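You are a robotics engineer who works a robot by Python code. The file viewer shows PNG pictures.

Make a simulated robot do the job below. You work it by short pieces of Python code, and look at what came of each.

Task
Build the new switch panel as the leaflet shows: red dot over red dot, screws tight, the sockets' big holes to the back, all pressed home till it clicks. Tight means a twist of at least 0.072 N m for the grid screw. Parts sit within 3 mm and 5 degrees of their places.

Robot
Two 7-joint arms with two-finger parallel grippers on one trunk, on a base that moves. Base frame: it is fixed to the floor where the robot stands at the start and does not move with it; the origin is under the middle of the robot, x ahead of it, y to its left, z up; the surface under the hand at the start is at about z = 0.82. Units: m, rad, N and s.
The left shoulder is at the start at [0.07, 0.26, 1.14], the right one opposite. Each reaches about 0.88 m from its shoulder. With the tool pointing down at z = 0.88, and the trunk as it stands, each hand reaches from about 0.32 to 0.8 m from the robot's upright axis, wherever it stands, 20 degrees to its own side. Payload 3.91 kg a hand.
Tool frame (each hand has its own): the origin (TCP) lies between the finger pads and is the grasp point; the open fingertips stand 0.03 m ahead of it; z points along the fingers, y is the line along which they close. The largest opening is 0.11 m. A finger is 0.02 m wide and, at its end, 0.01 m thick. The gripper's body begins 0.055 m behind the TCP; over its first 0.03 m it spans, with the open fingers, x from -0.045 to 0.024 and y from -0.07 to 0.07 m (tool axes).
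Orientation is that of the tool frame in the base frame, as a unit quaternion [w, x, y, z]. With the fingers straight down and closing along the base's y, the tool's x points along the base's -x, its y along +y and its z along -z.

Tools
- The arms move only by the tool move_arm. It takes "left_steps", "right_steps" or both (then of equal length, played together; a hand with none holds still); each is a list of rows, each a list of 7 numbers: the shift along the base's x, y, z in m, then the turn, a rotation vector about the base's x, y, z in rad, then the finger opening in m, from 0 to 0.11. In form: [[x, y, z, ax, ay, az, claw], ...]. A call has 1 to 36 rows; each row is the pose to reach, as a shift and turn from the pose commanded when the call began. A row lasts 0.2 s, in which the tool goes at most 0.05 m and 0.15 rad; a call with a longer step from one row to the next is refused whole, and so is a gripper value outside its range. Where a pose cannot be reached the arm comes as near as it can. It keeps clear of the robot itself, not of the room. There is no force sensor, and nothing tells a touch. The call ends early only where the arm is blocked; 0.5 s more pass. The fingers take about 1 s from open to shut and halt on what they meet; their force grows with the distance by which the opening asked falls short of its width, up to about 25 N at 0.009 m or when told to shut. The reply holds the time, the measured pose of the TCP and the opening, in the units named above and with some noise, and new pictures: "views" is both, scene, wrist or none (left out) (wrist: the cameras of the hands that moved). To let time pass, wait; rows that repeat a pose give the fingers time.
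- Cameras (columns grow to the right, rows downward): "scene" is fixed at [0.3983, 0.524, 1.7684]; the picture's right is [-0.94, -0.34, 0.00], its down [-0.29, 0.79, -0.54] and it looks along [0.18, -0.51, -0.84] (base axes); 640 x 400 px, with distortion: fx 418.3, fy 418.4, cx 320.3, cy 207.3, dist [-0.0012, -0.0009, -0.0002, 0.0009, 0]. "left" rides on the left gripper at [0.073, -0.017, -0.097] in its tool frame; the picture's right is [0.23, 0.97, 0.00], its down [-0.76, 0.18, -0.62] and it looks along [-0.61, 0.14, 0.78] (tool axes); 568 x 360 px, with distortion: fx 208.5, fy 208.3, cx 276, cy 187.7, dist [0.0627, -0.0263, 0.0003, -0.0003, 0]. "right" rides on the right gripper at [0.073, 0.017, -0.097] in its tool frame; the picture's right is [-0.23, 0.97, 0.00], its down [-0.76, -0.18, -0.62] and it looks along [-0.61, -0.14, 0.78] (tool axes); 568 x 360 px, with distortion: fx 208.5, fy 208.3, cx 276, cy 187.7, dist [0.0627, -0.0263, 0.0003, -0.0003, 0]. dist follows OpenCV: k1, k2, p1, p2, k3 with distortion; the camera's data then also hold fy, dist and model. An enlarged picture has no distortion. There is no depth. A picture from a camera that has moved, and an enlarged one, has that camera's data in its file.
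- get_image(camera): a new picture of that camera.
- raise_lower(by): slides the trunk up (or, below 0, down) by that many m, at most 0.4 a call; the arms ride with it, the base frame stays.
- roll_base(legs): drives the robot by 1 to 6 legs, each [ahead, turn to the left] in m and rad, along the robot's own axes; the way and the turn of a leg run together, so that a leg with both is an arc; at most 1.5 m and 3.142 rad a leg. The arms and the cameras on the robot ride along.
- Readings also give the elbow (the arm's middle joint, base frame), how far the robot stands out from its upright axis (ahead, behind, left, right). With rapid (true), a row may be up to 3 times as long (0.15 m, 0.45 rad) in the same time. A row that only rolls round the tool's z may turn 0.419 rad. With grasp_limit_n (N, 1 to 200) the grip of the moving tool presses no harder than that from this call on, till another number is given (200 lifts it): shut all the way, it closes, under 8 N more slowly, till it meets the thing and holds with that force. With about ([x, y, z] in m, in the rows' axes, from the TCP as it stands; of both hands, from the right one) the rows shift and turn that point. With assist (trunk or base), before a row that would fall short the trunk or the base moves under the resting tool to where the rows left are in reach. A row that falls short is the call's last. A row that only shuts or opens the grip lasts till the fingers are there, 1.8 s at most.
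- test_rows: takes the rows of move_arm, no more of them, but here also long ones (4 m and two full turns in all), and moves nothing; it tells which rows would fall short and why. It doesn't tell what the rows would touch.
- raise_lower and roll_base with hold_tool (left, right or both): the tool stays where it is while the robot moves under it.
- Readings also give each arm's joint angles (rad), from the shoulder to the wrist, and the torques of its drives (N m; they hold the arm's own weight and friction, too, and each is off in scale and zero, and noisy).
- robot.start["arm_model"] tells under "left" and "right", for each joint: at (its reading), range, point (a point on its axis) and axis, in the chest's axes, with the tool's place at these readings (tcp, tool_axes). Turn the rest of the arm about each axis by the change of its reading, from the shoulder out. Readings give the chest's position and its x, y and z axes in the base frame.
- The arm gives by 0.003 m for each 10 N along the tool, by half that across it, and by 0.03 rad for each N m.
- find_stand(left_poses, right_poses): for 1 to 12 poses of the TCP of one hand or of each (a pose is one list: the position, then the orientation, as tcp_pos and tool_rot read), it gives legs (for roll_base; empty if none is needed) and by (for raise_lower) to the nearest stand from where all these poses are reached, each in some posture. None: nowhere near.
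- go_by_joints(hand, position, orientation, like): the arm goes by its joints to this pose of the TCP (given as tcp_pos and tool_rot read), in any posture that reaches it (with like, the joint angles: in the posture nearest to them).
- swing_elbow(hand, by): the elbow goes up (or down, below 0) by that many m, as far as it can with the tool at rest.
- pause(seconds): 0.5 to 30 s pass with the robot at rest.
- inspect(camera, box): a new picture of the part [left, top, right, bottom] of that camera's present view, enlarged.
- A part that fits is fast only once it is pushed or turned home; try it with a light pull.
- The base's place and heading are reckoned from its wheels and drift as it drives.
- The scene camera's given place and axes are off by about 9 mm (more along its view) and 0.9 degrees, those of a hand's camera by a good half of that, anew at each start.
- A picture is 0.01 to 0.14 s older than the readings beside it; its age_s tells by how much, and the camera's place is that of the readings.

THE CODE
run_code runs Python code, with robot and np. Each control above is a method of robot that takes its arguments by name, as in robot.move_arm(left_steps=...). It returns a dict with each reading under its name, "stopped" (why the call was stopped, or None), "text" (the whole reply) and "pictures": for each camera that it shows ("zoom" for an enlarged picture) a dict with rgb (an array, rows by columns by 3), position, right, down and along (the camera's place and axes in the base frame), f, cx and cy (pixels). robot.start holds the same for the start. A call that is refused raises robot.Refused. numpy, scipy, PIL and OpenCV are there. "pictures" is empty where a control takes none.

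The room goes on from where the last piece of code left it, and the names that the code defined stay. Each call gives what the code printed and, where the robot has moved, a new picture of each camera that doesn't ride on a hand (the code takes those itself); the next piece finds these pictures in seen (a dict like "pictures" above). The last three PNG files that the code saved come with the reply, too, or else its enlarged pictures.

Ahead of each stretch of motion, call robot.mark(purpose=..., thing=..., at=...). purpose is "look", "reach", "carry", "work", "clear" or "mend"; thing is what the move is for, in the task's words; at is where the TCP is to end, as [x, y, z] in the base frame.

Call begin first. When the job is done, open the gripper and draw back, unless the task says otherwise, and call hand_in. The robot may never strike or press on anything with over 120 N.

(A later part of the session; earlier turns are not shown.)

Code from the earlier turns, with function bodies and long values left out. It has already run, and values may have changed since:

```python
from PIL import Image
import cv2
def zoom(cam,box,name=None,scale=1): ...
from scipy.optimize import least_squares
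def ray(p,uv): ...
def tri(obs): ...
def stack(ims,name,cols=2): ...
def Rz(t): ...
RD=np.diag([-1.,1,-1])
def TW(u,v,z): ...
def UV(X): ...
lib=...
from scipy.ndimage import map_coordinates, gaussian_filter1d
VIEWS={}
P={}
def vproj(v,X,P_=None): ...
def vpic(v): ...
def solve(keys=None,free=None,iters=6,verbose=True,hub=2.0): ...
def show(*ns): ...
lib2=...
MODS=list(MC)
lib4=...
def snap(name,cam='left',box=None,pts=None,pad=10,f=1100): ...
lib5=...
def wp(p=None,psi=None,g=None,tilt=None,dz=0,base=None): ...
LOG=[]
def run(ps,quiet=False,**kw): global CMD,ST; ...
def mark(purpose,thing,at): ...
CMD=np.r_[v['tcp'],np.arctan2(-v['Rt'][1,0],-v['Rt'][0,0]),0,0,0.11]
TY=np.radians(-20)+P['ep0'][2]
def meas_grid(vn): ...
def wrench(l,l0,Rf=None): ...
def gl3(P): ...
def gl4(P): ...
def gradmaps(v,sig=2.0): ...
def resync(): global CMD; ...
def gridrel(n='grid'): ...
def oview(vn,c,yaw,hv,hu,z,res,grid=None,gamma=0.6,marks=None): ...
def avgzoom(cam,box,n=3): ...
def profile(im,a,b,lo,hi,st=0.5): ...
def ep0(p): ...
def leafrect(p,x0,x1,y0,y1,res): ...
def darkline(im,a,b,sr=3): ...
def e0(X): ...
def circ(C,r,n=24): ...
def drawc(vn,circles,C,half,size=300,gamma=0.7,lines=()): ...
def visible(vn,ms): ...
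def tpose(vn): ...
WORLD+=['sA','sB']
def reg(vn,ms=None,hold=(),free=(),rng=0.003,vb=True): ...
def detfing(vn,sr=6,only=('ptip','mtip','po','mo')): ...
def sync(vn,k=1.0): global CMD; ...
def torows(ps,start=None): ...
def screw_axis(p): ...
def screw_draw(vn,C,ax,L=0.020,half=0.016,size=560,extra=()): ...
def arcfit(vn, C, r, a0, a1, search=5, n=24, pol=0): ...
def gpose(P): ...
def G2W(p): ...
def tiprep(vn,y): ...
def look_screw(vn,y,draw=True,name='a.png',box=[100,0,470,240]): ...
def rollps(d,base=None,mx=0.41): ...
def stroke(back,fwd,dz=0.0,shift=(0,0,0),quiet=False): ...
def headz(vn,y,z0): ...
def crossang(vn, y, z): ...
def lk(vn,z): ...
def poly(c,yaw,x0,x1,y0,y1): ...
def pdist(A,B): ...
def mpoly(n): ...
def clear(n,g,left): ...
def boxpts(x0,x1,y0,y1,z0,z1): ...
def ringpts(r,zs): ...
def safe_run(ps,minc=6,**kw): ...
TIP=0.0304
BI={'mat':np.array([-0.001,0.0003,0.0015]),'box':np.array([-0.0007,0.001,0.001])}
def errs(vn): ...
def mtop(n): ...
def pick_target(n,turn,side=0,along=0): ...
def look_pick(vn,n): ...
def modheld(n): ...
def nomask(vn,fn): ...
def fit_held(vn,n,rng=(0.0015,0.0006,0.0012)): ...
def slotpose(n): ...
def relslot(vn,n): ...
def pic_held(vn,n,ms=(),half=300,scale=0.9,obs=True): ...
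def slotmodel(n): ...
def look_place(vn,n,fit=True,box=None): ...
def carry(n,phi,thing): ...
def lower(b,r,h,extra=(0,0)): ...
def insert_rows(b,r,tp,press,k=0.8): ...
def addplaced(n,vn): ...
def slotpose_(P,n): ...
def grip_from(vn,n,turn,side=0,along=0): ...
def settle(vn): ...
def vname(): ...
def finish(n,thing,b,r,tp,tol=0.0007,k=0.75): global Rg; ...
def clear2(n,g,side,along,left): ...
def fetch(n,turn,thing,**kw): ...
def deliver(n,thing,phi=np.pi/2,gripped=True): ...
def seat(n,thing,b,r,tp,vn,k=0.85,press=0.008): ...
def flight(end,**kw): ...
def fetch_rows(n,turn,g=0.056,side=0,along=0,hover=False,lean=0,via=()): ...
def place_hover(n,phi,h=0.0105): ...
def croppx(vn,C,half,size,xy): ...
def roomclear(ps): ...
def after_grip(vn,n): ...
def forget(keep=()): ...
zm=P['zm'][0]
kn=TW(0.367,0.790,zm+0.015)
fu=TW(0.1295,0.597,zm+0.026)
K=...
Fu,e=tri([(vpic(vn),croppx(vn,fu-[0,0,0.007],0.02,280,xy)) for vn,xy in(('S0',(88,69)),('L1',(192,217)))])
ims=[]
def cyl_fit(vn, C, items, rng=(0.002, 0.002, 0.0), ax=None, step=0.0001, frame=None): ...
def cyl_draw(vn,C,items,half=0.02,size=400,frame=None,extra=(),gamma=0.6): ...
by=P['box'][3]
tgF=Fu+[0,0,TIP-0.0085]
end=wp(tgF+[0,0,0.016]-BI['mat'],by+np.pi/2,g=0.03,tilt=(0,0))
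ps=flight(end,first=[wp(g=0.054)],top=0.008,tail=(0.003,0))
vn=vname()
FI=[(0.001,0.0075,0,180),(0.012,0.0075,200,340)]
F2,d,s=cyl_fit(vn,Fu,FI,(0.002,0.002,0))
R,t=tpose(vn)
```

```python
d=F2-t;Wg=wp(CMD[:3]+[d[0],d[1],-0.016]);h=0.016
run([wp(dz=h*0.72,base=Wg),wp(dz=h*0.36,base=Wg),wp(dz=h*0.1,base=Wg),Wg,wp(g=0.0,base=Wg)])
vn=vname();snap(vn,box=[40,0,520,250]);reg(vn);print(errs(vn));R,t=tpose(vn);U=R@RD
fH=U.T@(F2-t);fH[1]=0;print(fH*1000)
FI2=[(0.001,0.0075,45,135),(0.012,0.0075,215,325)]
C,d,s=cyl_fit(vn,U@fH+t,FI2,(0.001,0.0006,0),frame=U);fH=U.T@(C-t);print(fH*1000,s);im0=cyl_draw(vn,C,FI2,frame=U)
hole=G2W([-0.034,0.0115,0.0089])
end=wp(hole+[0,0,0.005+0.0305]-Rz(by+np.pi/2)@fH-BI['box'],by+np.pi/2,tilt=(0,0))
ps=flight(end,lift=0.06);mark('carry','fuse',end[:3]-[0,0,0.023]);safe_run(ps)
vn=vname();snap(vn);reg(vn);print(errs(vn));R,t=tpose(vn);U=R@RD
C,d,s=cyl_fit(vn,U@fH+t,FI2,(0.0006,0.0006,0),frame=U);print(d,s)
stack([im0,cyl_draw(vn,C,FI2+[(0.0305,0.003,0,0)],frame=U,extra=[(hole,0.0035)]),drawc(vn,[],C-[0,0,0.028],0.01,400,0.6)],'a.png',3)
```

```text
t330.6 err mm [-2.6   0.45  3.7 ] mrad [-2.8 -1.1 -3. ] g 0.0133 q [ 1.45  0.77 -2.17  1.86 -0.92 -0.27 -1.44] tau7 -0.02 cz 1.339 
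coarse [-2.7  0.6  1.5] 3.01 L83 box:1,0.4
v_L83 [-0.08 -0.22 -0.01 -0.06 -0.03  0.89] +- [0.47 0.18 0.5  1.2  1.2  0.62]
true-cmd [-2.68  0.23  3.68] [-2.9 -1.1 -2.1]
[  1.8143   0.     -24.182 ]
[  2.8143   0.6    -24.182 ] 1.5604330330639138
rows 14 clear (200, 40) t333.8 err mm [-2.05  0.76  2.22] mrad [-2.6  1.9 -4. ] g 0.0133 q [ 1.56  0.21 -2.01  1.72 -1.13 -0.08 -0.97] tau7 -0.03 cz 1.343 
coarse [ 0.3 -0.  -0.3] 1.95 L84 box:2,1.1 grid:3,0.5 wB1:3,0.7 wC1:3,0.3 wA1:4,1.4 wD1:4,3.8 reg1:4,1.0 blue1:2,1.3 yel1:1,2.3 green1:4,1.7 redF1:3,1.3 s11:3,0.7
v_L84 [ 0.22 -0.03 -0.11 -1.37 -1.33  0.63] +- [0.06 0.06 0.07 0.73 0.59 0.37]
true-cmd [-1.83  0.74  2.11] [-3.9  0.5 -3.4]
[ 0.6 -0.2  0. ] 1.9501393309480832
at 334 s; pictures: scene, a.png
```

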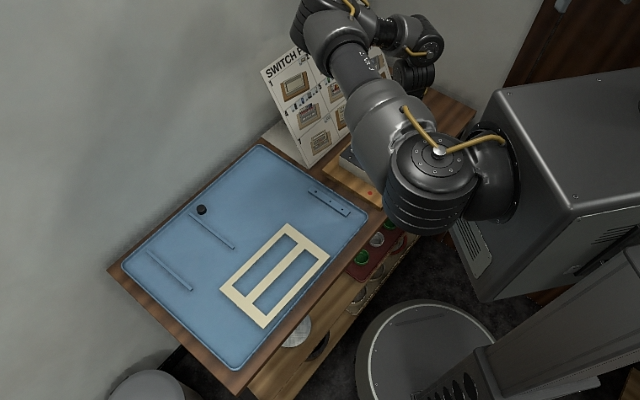

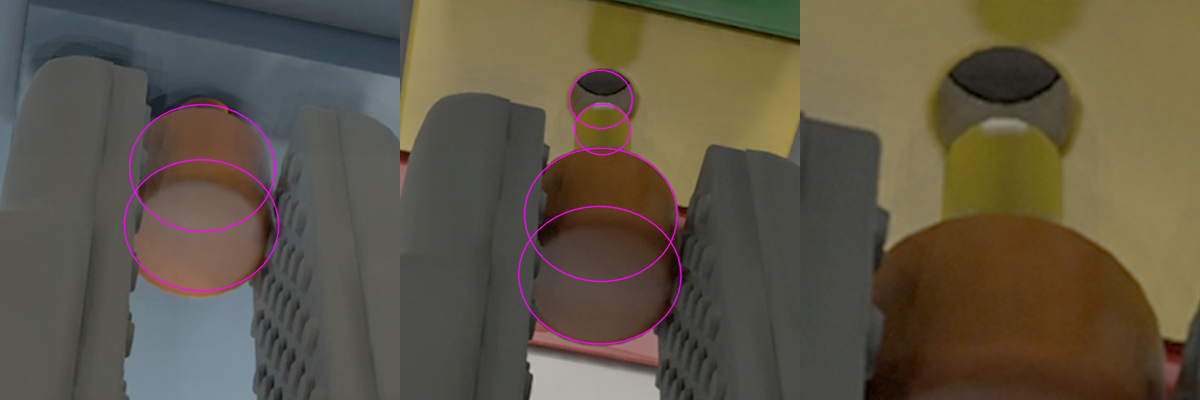

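```python
def arc_pts(vn,C,d,r,a0,a1,frame=None,sr=5):
    v=VIEWS[vn];Fm=np.eye(3) if frame is None else frame;th=np.linspace(0,2*np.pi,180,endpoint=False);c=C+Fm@[0,0,-d]
    x=c+r*np.c_[np.cos(th),np.sin(th),0*th]@Fm.T;uv=vproj(v,x);c0=vproj(v,c);tg=np.roll(uv,-1,0)-np.roll(uv,1,0);nr=np.stack([-tg[:,1],tg[:,0]],1);nr/=np.linalg.norm(nr,axis=1,keepdims=True);nr*=np.sign(((uv-c0)*nr).sum(1))[:,None]
    an=np.degrees(np.arctan2(*(uv-c0).T[::-1]));k=((an-a0)%360)<((a1-a0)%360 or 360);uv=uv[k];nr=nr[k];o=np.arange(-sr-2,sr+2.01,0.25)
    G=(uv[:,None]+o[None,:,None]*nr[:,None]).astype(np.float32);I=cv2.remap(v['rgb'],G[...,0],G[...,1],cv2.INTER_CUBIC).astype(float)
    I=gaussian_filter1d(I,1.5,axis=0,mode='nearest');g=np.linalg.norm(gaussian_filter1d(I,3,axis=1,order=1),axis=2);j=g[:,8:-8].argmax(1)+8
    return uv+o[j][:,None]*nr
def arc_res(vn,C,d,r,pts,frame=None):
    q=vpic(vn);Fm=np.eye(3) if frame is None else frame;c=C+Fm@[0,0,-d];dr=ray(q,pts);t=((c-q['position'])@Fm[:,2])/(dr@Fm[:,2]);return (np.linalg.norm(q['position']+dr*t[:,None]-c,axis=1)-r)*1000
A=[arc_pts('L82',F2,0.001,0.0075,-5,185),arc_pts('L82',F2,0.012,0.0075,175,365)]
f=lambda p:np.r_[arc_res('L82',F2+[p[0],p[1],0],0.001,p[2],A[0]),arc_res('L82',F2+[p[0],p[1],0],p[3],p[2],A[1])]
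s=least_squares(f,[0,0,0.0075,0.012],loss='soft_l1',f_scale=0.05,x_scale=0.001);print(s.x*1000,np.median(abs(s.fun)));rr,d2=s.x[2:]
R,t=tpose('L84');U=R@RD
B=[arc_pts('L84',C,0.001,rr,35,140,U),arc_pts('L84',C,d2,rr,215,355,U)]
f=lambda p:np.r_[arc_res('L84',U@p+t,0.001,rr,B[0],U),arc_res('L84',U@p+t,d2,rr,B[1],U)]
s=least_squares(f,U.T@(C-t),loss='soft_l1',f_scale=0.05,x_scale=0.001);print('in tool',s.x*1000,np.median(abs(s.fun)));fH=s.x;C=U@fH+t
T=arc_pts('L84',C+U@[0,0,0],0.0305,0.003,200,340,U,8)
f=lambda p:arc_res('L84',C+U@[0,p[1],0],p[0],0.003,T,U)
s=least_squares(f,[0.0305,0],loss='soft_l1',f_scale=0.05,x_scale=0.001);print('length, side offset',s.x*1000,np.median(abs(s.fun)));LF=s.x
H=arc_pts('L84',hole,0,0.0036,170,370,None,6)
s=least_squares(lambda p:arc_res('L84',hole+[p[0],p[1],0],0,p[2],H),[0,0,0.0036],loss='soft_l1',f_scale=0.05,x_scale=0.001);print('hole',s.x*1000,np.median(abs(s.fun)));hole2=hole+[s.x[0],s.x[1],0]
Rg,_=gpose(P);tipF=C+U@[0,LF[1],-LF[0]];print('tip vs hole',Rg.T@(tipF-hole2)*1000)
stack([cyl_draw('L84',C,[(0.001,rr),(d2,rr),(LF[0],0.003)],frame=U,extra=[(hole2,s.x[2])],size=500,half=0.018)],'a.png',1)
```

```text
[ 0.0155  0.0359  7.3597 12.1692] 0.023819022182198363
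in tool [  1.7092  -0.0011 -21.1827] 0.015325902605799191
length, side offset [30.2951  0.1235] 0.018163333403149566
hole [-0.2505  0.4135  3.9868] 0.06344310434392092
tip vs hole [ 0.2796 -1.2797  8.9072]
at 334 s; pictures: a.png
```

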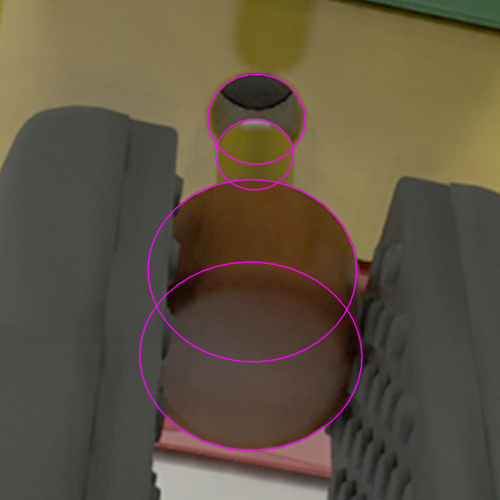

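```python
holeC=hole+Rg@[-0.0003,0.00015,0]
def tipoff(vn,pH,target):
    R,t=tpose(vn);return Rg.T@(R@RD@pH+t-target)
tipH_=fH+[0,0.00005,-0.0303];b=tipoff('L84',tipH_,holeC);print(b*1000)
run(lower(b+[0,0,-0.0005],np.zeros(3),0.0025))
vn=vname();snap(vn,box=[20,0,540,250]);reg(vn);print(errs(vn));b=tipoff(vn,tipH_,holeC);print('tip vs hole',b*1000);R,t=tpose(vn);U=R@RD
stack([cyl_draw(vn,U@fH+t,[(0.001,rr),(d2,rr),(0.0303,0.003)],frame=U,extra=[(holeC,0.0038)],size=400,half=0.018),drawc(vn,[],U@fH+t-[0,0,0.028],0.01,400,0.6)],'a.png')
```

```text
[ 0.278  -1.1251  8.9027]
t334.7 err mm [-0.93  0.86  1.71] mrad [-3.  -0.7 -3.8] g 0.0133 q [ 1.55  0.21 -2.02  1.71 -1.12 -0.09 -0.98] tau7 -0.01 cz 1.343 
coarse [-0.3 -0.  -0.3] 1.94 L85 box:1,0.9 grid:4,1.1 wB1:3,0.4 wC1:3,0.3 wA1:4,0.9 wD1:4,4.2 reg1:4,1.2 blue1:2,1.2 yel1:1,2.9 green1:4,2.6 redF1:3,1.6 s11:3,0.9
v_L85 [-0.45 -0.04  0.03 -1.81 -0.13  0.81] +- [0.06 0.05 0.06 0.73 0.64 0.36]
true-cmd [-1.39  0.82  1.74] [-4.8 -0.8 -3. ]
tip vs hole [0.4611 0.2062 2.6289]
at 335 s; pictures: scene, a.png
```

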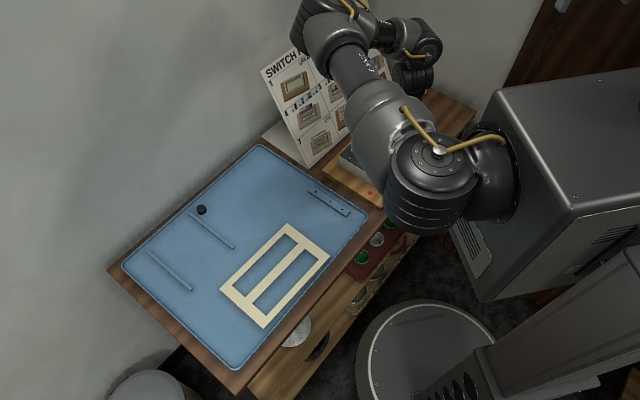

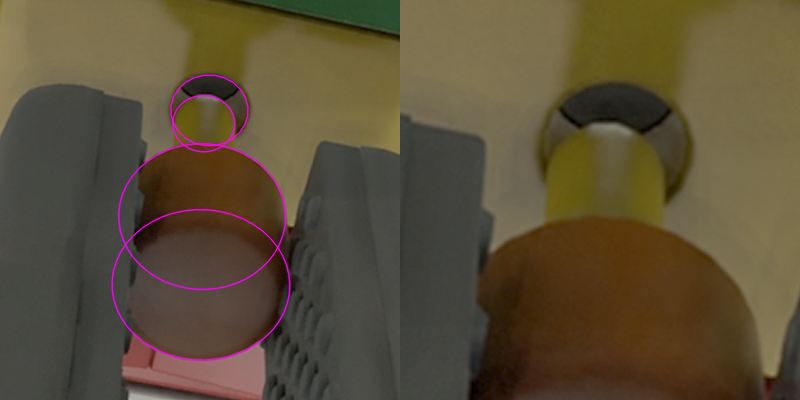

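```python
W=wp(CMD[:3]+Rg@[-0.0006,-0.0002,0]);tr=0.0205
mark('work','fuse',W[:3]-[0,0,tr]);l0=LOG[-1]
run([wp(dz=-z,base=W) for z in(0.0005,0.0022,0.006,0.011,0.016,tr,tr+0.004,tr+0.0075,tr+0.0075)]);print(wrench(LOG[-1],l0))
def capz(vn):
    snap(vn,box=[20,0,540,250]);reg(vn,vb=False);R,t=tpose(vn);U=R@RD;C=U@fH+t
    B=[arc_pts(vn,C,0.001,rr,35,140,U,8),arc_pts(vn,C,d2,rr,215,355,U,8)]
    s=least_squares(lambda p:np.r_[arc_res(vn,U@p+t,0.001,rr,B[0],U),arc_res(vn,U@p+t,d2,rr,B[1],U)],fH,loss='soft_l1',f_scale=0.05,x_scale=0.001)
    print(errs(vn),'cap bottom vs face',(Rg.T@(U@(fH-[0,0,d2])+t-holeC)*1000).round(2),'refit in tool',(s.x*1000).round(2));return cyl_draw(vn,C,[(0.001,rr),(d2,rr)],frame=U,size=360,half=0.02)
im0=capz(vname());stack([im0],'a.png',1)
if LOG[-1]['e'][2]<13:
    run([wp(dz=-z,base=W) for z in(tr+0.003,tr-0.001,tr-0.003)]);print(wrench(LOG[-1],l0));stack([im0,capz(vname())],'a.png')
```

```text
t336.5 err mm [-2.64  0.91  8.17] mrad [-6.7 -4.6 -2.3] g 0.0133 q [ 1.5   0.2  -2.03  1.67 -1.1  -0.12 -1.01] tau7 0.01 cz 1.344 
(array([ 2.4, -0.1, 13.5]), array([-0.21, -0.14, -0.02]))
true-cmd [-1.59  0.89  8.89] [-8.6 -5.5 -2.7] cap bottom vs face [-0.16  0.01 -0.09] refit in tool [  1.89  -0.01 -21.25]
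t337.3 err mm [-1.96  0.67 -1.23] mrad [-5.1 -2.6 -1.8] g 0.0133 q [ 1.51  0.2  -2.03  1.68 -1.11 -0.12 -1.  ] tau7 0.03 cz 1.343 
(array([ 1.9, -2.5, -6.1]), array([ 0.1 , -0.37, -0.04]))
true-cmd [-1.56  0.73 -1.34] [-5.6 -3.9 -2.4] cap bottom vs face [-0.17 -0.05  0.18] refit in tool [  1.55  -0.04 -20.76]
at 337 s; pictures: scene, a.png
```

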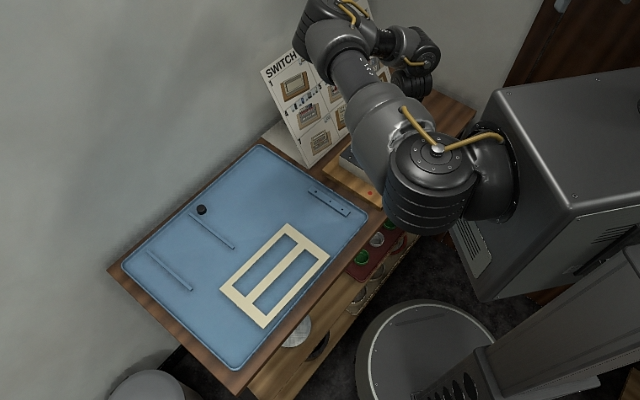

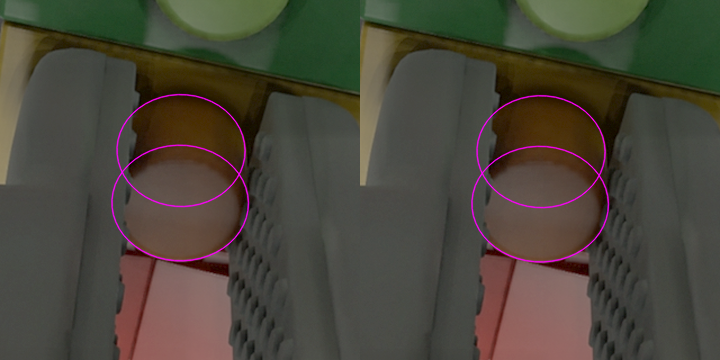

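```python
snap('Ltmp',box=[40,180,568,330]);v=VIEWS['Ltmp'];R,t=tpose('Ltmp')
def tl(pts): return np.array(pts)@R.T+t
im=(255*(v['rgb']/255)**0.5).astype(np.uint8).copy()
for y in(-0.07,-0.06,-0.05,-0.04,0.04,0.05,0.06,0.07):
    a,b=vproj(v,tl([[0.024,y,-0.055],[0.0,y,-0.055]]));cv2.line(im,tuple(a.astype(int)),tuple(b.astype(int)),(255,0,255),3);cv2.putText(im,'%d'%(y*1000),tuple((b+[0,-8]).astype(int)),0,1.2,(255,255,0),2)
im=cv2.resize(im,None,fx=0.35,fy=0.35,interpolation=cv2.INTER_AREA)
a=oview('S0',TW(0.375,0.805,0),TY,0.03,0.04,zm+0.006,0.00025,0.01);b=oview('L1',TW(0.375,0.805,0),TY,0.03,0.04,zm+0.006,0.00025,0.01)
Image.fromarray(im).save('a.png');stack([a,b],'b.png');del VIEWS['Ltmp']
```

```text
at 337 s; pictures: a.png, b.png
```

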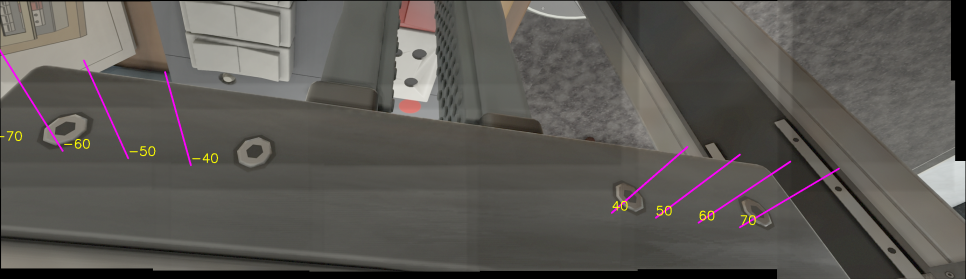

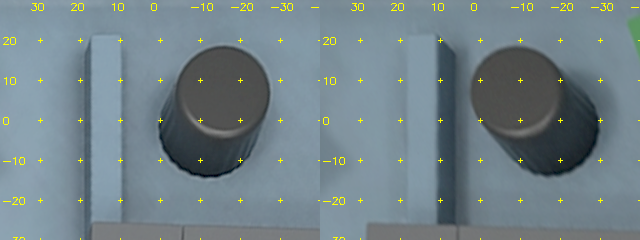

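```python
import inspect as _i
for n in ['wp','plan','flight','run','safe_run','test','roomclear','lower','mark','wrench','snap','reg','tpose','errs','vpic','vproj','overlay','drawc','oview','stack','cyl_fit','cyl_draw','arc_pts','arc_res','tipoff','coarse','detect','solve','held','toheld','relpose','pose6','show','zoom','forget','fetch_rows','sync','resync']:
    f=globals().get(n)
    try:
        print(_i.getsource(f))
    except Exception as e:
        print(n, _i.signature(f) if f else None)
print(CMD, K, BI, WORLD)
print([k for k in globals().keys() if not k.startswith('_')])
vn=vname(); snap(vn)
```

```text
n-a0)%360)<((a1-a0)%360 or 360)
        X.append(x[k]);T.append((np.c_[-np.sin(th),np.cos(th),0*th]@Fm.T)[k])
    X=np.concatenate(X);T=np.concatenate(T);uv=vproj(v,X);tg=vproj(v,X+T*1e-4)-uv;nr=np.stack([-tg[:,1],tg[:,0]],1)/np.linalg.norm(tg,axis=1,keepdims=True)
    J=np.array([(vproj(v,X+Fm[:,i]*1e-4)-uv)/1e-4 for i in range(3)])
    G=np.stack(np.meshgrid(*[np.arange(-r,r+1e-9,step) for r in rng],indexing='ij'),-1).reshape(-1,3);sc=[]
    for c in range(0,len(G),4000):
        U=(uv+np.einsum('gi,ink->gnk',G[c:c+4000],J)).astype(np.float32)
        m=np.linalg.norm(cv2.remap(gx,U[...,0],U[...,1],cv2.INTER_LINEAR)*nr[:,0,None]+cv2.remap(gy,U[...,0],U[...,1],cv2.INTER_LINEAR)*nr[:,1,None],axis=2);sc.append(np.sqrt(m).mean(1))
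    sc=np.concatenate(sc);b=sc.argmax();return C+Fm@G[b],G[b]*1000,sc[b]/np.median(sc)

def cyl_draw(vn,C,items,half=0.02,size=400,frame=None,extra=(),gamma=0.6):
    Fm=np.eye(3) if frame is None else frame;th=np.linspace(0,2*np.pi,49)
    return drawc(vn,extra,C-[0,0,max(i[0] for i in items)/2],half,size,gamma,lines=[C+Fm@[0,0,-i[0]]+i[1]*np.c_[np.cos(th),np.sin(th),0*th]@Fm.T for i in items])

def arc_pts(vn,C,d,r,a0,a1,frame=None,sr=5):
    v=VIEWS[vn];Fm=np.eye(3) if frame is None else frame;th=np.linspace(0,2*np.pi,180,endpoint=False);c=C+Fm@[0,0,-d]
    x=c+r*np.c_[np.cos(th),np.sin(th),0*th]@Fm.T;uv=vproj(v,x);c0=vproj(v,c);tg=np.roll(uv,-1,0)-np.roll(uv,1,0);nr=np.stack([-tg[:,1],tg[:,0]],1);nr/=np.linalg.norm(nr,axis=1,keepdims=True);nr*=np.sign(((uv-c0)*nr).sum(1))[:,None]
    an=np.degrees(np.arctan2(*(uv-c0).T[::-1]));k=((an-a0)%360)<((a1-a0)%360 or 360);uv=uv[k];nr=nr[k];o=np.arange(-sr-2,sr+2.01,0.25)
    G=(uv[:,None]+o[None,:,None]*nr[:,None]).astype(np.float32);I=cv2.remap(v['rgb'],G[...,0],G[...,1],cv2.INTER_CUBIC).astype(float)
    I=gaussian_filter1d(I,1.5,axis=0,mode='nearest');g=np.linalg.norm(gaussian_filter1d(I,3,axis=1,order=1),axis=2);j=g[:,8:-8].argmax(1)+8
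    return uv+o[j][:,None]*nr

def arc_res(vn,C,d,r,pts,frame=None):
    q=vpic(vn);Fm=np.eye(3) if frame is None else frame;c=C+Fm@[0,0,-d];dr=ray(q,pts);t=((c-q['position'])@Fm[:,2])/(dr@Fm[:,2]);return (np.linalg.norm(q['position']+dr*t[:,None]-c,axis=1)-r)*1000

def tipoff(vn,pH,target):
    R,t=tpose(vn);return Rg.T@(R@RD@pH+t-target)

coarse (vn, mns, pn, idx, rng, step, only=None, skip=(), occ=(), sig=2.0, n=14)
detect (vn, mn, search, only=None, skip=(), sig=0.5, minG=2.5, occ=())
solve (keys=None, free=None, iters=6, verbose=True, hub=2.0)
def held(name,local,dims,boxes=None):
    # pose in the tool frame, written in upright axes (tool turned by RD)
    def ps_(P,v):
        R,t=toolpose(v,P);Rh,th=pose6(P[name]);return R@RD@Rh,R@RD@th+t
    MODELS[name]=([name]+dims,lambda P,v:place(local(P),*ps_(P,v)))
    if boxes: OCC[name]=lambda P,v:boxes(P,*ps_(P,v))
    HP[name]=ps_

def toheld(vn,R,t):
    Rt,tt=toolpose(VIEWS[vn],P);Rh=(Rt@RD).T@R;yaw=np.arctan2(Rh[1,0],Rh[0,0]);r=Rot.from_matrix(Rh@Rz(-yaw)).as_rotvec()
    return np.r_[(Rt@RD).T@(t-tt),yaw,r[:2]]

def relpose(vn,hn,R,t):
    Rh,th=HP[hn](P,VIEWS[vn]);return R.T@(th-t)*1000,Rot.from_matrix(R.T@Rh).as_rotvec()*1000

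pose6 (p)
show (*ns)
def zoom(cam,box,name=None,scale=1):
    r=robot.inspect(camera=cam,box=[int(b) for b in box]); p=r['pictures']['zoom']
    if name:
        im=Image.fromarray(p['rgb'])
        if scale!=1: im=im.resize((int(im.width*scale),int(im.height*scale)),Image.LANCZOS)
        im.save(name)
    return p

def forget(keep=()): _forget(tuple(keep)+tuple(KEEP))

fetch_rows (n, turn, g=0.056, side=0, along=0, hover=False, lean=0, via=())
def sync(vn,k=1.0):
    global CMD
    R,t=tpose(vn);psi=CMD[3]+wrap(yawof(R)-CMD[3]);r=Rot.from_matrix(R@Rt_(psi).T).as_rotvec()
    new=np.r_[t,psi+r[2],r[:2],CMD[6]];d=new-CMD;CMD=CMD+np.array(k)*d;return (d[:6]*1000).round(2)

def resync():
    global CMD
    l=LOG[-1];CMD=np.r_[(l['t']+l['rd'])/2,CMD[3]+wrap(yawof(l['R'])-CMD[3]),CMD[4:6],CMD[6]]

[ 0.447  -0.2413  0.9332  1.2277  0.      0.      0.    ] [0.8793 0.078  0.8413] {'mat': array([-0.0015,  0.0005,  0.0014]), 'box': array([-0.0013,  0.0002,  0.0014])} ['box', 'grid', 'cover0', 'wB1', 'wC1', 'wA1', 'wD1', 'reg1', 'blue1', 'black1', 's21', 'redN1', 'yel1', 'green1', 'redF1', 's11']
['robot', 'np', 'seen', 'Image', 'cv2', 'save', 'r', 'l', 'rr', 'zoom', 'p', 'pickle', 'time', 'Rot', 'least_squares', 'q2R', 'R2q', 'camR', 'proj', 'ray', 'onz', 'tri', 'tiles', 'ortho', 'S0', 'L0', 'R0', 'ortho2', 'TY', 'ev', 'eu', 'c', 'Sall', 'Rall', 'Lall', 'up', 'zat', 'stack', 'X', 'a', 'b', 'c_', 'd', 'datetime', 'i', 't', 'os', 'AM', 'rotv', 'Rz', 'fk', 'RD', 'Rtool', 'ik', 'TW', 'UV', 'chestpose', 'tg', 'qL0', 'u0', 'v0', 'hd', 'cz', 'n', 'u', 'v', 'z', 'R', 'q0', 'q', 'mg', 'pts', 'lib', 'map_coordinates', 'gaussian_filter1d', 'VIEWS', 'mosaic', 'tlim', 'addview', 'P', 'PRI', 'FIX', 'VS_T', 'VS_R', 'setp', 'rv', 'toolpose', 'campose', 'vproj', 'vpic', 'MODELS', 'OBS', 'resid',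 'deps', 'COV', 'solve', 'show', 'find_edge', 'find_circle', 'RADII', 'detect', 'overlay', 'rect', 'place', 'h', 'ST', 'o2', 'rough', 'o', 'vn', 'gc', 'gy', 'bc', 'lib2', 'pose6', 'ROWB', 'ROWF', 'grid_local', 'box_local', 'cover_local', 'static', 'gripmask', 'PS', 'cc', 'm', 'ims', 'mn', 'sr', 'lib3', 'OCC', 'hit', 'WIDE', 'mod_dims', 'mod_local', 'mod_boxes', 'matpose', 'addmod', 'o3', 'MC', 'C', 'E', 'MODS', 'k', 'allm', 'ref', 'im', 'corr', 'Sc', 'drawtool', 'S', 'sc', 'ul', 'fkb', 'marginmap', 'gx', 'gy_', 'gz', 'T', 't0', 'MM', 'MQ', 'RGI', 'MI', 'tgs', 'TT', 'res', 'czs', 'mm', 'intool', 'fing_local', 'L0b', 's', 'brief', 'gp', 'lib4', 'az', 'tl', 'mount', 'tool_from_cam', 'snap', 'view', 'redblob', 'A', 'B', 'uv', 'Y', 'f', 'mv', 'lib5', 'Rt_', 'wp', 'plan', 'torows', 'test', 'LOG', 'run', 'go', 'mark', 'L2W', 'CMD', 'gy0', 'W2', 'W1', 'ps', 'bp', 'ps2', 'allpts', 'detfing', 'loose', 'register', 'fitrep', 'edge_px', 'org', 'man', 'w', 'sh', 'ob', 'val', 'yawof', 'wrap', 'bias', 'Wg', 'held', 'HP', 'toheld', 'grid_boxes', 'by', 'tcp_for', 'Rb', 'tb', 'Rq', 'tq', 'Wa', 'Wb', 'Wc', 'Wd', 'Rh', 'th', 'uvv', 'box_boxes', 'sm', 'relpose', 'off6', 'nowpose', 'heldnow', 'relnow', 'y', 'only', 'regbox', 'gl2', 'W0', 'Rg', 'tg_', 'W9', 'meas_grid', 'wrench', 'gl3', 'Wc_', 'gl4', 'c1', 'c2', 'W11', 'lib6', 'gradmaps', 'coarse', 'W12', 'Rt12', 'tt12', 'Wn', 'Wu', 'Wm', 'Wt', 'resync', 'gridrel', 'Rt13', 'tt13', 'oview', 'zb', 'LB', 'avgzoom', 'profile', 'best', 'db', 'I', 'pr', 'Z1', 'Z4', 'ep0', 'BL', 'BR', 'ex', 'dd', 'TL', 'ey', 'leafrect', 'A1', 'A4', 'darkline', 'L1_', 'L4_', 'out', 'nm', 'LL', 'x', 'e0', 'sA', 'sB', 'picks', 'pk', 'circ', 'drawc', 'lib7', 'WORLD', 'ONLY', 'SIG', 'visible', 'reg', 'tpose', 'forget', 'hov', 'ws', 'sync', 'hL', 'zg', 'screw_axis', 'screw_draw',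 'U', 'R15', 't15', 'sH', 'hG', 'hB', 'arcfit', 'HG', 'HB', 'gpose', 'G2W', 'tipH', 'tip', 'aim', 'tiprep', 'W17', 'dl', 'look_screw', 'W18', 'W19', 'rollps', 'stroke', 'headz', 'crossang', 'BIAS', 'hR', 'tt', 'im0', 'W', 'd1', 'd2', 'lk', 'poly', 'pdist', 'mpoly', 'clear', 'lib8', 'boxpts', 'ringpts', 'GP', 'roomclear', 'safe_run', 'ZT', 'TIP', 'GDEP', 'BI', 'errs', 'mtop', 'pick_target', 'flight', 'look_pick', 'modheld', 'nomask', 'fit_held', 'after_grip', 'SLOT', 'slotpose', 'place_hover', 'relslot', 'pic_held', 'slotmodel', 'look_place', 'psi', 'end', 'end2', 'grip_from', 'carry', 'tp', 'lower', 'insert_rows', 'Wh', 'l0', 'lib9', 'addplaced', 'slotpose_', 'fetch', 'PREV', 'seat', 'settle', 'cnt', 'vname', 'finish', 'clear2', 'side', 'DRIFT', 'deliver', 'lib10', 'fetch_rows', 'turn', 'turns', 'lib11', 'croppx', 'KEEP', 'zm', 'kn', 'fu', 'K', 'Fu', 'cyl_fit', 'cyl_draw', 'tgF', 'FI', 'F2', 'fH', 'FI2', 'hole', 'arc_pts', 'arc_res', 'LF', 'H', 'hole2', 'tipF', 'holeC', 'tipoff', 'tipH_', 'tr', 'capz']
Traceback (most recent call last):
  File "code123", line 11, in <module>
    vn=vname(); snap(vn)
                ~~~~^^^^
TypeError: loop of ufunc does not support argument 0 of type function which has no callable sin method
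at 337 s; pictures: 3254_zoom.png, 3255_zoom.png, 3256_zoom.png
```

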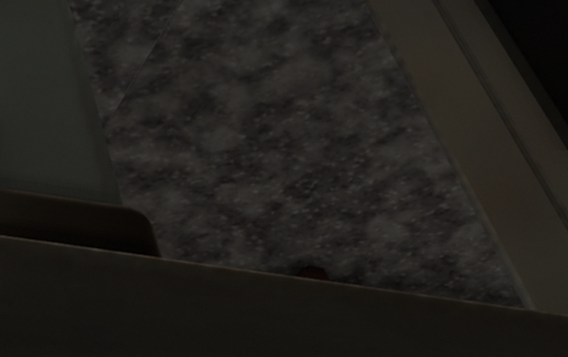

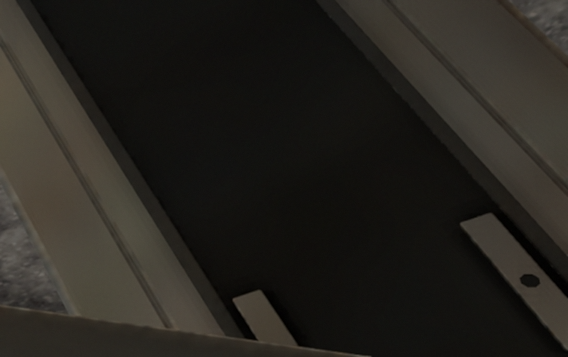

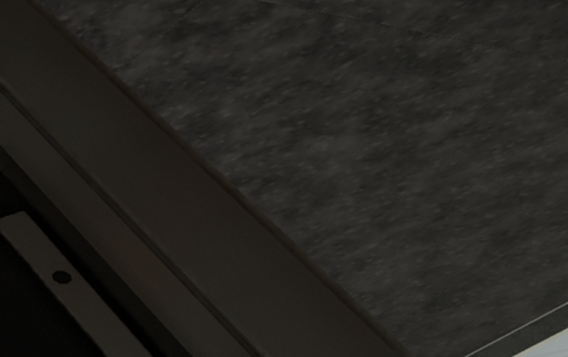

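```python
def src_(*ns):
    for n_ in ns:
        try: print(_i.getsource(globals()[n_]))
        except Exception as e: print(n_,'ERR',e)
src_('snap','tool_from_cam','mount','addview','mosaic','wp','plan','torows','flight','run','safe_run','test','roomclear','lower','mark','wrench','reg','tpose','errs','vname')
Image.new('RGB',(8,8)).save('a.png')
```

```text
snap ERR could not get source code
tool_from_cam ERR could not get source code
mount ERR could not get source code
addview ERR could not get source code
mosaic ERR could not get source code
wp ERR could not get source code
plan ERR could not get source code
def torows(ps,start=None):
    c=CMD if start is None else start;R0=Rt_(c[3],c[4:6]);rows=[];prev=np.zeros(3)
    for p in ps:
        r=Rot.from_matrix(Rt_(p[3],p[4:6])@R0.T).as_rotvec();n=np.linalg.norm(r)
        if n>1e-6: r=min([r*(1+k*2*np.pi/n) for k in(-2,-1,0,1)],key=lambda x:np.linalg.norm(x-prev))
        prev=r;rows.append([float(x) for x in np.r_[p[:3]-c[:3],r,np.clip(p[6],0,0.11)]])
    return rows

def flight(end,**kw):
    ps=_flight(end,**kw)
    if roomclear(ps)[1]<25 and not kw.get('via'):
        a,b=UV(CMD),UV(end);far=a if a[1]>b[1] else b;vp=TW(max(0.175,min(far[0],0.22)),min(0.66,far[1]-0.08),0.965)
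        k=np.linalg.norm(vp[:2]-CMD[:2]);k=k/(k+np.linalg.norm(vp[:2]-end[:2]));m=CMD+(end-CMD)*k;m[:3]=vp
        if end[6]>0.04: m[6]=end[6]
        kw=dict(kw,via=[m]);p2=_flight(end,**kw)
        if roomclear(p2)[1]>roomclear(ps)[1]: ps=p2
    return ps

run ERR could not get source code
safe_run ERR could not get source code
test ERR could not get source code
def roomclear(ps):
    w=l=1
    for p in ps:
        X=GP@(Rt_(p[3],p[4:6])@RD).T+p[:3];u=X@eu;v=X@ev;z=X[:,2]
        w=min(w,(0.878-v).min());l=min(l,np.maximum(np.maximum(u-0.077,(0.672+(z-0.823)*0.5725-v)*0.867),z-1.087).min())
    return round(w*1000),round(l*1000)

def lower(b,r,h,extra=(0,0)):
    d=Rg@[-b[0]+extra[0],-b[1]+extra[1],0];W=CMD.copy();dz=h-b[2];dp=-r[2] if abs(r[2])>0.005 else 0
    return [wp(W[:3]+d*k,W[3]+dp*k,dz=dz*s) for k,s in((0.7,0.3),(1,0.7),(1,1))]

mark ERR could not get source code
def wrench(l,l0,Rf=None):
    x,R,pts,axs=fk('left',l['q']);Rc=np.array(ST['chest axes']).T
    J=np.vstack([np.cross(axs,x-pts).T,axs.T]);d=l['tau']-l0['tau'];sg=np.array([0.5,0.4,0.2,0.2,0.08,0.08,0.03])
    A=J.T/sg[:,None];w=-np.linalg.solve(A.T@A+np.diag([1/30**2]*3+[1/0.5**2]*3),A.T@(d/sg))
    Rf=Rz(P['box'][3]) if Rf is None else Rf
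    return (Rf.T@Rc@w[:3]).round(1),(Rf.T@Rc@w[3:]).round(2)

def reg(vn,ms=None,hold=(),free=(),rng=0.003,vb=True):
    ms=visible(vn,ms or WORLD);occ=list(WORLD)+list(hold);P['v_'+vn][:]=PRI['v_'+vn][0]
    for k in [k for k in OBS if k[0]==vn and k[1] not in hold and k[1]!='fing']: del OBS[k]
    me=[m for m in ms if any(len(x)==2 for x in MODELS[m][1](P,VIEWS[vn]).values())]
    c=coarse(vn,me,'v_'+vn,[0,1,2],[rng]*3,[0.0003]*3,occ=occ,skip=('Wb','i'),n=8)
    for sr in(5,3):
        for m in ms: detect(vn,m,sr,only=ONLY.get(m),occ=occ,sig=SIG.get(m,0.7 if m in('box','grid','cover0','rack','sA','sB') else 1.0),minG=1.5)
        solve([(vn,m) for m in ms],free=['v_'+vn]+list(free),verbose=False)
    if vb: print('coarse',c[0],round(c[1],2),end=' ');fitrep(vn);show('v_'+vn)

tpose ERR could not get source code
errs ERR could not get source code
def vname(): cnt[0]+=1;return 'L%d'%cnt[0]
at 337 s; pictures: a.png
```

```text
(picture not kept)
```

```python
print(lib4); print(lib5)
Image.new('RGB',(8,8)).save('a.png')
```

```text
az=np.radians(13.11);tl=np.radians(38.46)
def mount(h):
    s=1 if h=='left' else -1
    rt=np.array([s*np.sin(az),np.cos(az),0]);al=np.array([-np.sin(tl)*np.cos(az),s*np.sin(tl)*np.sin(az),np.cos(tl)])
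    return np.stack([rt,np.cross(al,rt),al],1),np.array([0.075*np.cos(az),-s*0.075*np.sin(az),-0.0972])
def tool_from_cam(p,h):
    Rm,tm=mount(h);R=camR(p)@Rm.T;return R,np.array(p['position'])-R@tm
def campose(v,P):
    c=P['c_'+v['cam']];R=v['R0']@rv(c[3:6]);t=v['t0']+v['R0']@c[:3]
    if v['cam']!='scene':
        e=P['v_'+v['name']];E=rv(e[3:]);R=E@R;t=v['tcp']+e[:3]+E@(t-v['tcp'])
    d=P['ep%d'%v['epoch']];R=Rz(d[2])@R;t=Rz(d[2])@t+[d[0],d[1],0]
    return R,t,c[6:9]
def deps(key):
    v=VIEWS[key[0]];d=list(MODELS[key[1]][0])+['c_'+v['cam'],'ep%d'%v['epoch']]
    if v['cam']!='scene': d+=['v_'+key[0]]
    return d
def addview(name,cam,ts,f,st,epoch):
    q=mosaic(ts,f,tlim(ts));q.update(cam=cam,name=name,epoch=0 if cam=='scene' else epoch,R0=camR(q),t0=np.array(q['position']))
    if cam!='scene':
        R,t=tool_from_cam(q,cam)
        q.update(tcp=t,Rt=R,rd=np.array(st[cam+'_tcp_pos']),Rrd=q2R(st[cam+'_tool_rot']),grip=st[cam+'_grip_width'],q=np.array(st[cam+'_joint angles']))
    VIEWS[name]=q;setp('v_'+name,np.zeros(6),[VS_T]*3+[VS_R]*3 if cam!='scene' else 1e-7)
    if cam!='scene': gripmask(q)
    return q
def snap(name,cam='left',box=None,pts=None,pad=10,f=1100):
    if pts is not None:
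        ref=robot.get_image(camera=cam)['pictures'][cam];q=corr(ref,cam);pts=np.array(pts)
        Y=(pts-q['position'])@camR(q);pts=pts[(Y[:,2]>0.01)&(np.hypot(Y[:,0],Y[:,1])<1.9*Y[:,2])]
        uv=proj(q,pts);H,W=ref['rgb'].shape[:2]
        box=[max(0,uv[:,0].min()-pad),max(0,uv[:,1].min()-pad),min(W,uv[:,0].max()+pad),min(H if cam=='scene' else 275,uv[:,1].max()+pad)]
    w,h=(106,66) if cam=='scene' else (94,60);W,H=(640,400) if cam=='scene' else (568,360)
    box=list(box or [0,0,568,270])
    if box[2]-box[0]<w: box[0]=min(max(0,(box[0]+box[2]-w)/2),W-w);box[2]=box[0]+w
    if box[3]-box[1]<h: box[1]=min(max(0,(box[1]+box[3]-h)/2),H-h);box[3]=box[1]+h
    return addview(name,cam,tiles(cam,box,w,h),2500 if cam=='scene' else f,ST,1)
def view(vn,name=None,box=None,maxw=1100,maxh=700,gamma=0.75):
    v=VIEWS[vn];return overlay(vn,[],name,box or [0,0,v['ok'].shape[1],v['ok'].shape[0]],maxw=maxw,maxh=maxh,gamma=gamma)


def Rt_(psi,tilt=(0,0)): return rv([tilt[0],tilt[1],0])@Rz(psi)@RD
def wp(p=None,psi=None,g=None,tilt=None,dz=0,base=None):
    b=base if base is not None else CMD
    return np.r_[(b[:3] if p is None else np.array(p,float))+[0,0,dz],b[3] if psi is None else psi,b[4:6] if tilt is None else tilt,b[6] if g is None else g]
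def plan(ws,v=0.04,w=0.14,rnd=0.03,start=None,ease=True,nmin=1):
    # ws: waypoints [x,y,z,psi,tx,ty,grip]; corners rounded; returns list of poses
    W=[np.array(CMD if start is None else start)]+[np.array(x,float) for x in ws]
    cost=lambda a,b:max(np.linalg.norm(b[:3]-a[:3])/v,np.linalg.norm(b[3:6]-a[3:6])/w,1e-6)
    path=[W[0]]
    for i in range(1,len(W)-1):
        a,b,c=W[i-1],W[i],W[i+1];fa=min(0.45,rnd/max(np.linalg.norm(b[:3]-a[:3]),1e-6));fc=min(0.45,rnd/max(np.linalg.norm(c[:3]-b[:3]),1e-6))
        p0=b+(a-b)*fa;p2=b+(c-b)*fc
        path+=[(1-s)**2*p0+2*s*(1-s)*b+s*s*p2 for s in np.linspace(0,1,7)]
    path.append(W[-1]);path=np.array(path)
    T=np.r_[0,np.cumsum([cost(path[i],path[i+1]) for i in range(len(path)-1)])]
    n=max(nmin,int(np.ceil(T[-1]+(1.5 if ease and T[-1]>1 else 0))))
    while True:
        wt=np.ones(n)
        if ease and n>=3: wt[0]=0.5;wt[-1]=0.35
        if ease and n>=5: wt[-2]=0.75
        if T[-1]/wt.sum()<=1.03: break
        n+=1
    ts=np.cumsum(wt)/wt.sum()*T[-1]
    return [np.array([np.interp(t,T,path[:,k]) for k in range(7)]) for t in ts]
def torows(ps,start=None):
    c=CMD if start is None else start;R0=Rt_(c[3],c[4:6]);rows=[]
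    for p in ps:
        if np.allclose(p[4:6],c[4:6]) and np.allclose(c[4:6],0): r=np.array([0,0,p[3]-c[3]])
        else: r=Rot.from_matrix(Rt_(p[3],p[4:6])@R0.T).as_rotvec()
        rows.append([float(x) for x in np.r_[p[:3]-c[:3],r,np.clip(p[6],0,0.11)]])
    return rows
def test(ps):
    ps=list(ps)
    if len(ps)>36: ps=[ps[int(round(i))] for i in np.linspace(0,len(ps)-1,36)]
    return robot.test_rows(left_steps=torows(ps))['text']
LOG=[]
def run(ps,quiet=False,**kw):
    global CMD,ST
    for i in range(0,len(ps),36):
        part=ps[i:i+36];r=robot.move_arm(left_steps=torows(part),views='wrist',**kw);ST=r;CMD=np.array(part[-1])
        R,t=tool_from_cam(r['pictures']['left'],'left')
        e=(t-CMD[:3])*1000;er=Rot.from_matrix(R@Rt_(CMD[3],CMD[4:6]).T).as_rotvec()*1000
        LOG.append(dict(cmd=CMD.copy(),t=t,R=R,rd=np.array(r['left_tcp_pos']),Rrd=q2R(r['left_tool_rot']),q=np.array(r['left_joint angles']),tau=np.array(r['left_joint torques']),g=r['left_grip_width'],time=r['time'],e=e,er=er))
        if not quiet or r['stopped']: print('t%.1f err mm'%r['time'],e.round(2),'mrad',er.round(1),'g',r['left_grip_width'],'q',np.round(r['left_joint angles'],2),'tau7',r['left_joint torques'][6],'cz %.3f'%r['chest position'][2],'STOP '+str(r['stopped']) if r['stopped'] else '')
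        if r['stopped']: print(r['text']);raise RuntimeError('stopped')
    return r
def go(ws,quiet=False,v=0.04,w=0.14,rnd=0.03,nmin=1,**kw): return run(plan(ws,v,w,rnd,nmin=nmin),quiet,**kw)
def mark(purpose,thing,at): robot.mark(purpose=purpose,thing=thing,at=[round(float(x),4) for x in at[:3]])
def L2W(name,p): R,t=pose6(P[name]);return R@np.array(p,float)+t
at 337 s; pictures: a.png
```

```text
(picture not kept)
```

```python
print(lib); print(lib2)
Image.new('RGB',(8,8)).save('a.png')
```

```text
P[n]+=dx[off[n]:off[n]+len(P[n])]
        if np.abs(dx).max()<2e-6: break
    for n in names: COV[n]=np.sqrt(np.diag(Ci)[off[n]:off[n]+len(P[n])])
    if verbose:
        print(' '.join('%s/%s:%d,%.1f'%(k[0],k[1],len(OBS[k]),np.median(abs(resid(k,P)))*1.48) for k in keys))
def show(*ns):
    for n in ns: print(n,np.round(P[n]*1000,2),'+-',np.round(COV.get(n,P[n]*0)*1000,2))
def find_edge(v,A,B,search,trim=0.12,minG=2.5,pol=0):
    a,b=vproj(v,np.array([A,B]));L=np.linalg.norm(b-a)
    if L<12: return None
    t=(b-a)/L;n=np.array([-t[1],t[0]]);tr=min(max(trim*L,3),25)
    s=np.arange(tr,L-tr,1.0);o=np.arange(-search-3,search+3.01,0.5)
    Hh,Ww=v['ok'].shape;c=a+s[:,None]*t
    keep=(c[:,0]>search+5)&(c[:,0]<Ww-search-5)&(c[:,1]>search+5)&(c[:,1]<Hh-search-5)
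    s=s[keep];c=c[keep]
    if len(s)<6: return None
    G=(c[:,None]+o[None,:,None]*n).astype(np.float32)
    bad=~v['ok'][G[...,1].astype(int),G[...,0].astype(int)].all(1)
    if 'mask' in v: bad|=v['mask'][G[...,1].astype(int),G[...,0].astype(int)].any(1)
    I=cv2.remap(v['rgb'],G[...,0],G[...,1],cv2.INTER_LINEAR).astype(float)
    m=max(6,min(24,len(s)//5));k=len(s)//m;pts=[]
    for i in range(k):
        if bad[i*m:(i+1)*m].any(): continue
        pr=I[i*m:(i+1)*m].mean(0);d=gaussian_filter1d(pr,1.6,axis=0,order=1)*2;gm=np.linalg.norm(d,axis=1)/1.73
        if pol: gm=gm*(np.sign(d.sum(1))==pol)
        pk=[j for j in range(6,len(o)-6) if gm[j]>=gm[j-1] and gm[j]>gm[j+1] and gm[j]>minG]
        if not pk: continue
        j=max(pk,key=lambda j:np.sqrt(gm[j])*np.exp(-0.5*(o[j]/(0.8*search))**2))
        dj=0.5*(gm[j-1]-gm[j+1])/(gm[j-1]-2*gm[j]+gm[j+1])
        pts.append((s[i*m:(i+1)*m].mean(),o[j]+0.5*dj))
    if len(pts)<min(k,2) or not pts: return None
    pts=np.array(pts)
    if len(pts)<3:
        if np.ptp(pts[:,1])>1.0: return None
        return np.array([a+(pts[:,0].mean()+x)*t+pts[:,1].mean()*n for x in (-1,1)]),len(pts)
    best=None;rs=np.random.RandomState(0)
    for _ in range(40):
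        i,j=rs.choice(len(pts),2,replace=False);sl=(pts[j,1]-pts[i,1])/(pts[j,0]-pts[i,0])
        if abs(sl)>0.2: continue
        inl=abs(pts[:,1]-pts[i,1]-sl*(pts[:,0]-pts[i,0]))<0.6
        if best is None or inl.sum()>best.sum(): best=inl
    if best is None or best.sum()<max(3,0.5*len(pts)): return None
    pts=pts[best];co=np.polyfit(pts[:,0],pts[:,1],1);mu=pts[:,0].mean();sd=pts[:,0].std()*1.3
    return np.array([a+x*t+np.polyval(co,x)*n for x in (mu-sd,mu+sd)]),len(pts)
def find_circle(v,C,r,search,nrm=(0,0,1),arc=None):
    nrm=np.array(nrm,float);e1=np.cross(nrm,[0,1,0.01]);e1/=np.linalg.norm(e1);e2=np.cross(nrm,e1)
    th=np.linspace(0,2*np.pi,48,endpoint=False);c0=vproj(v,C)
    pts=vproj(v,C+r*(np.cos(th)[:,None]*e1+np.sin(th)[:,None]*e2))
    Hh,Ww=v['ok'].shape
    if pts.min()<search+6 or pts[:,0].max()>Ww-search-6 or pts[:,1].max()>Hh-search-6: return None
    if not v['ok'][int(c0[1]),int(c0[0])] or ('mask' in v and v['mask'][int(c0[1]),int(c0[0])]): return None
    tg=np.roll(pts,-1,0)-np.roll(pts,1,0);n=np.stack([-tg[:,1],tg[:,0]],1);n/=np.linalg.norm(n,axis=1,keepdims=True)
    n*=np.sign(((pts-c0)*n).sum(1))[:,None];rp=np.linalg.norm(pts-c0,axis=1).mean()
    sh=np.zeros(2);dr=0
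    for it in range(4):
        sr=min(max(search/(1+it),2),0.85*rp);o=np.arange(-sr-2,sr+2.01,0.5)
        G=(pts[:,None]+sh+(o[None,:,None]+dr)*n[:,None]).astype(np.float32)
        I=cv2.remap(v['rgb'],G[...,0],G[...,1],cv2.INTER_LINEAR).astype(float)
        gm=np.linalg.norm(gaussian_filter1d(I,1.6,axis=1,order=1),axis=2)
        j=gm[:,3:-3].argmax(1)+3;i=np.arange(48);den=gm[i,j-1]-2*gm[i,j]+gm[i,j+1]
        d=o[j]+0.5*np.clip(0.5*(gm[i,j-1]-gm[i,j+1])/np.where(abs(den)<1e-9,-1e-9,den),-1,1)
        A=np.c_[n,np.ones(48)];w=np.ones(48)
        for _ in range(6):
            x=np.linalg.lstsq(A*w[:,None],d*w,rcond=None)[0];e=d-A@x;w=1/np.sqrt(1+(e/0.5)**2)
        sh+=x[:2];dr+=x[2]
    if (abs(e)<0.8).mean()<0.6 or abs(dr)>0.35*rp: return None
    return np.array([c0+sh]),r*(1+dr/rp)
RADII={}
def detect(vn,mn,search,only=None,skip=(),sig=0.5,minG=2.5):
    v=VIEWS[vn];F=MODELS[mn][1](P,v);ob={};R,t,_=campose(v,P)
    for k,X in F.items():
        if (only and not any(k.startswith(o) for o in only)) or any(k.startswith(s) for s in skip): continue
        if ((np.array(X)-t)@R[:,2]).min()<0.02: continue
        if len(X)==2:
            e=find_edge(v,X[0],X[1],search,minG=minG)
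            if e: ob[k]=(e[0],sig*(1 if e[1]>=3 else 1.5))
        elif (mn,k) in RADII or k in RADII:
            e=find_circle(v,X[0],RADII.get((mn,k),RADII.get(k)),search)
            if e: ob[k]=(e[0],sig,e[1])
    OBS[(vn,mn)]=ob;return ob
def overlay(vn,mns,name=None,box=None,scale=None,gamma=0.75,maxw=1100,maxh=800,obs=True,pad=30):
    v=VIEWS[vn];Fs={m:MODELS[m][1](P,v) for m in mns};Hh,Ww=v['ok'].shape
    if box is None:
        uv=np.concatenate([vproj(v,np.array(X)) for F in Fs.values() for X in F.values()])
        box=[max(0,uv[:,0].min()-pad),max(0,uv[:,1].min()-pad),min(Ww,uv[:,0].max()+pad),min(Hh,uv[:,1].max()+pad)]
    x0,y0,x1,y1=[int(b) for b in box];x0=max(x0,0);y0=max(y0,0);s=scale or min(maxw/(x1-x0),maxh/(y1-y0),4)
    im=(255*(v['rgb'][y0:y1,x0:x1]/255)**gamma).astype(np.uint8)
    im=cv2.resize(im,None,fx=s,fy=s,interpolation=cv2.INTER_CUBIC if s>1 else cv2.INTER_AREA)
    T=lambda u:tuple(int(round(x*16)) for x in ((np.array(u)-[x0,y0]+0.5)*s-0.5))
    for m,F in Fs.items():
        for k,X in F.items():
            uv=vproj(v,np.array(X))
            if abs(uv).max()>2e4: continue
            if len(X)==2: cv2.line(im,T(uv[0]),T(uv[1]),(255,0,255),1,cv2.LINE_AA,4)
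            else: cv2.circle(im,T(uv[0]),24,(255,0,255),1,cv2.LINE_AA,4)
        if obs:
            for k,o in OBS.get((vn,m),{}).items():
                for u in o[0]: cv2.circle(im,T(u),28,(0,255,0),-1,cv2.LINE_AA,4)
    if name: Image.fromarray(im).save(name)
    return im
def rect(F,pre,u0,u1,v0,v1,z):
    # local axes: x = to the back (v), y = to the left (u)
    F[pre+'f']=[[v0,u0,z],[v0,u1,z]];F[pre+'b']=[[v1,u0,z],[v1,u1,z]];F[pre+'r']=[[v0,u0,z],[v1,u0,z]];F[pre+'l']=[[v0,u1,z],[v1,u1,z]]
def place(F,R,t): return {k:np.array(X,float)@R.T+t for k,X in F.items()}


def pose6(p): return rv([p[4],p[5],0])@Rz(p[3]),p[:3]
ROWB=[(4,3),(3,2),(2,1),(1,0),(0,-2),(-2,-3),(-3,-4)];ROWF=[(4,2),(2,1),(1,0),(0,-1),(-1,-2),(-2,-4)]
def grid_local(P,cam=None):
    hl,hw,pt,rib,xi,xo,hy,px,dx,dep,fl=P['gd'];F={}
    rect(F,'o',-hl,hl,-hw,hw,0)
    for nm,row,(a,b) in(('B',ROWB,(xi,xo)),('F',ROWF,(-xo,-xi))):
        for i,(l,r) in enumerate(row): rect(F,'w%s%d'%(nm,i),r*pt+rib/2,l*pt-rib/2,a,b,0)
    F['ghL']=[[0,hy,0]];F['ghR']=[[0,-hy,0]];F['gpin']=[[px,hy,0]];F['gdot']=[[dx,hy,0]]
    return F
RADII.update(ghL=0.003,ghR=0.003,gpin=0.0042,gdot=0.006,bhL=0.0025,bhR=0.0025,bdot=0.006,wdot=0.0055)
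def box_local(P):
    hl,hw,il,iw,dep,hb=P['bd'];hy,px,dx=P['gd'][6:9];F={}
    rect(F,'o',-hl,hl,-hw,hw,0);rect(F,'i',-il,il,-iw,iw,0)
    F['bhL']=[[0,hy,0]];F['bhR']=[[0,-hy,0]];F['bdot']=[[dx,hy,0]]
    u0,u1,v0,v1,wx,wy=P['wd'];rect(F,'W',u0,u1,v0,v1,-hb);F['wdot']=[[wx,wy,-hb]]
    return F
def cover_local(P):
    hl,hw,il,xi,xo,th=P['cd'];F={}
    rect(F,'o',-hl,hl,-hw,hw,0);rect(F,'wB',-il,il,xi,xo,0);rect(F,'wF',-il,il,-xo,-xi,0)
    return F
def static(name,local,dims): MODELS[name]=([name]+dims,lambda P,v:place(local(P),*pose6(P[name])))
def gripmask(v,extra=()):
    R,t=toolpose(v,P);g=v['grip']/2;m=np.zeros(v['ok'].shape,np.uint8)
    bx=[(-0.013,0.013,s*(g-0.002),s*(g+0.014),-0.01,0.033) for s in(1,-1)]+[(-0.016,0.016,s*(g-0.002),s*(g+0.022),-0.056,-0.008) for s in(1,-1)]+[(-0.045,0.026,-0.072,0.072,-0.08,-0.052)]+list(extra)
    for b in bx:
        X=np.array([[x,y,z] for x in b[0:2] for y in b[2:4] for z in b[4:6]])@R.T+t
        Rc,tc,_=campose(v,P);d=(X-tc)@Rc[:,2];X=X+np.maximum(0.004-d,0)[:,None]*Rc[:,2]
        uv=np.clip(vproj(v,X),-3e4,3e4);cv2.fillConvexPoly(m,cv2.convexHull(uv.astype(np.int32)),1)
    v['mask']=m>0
at 337 s; pictures: a.png
```

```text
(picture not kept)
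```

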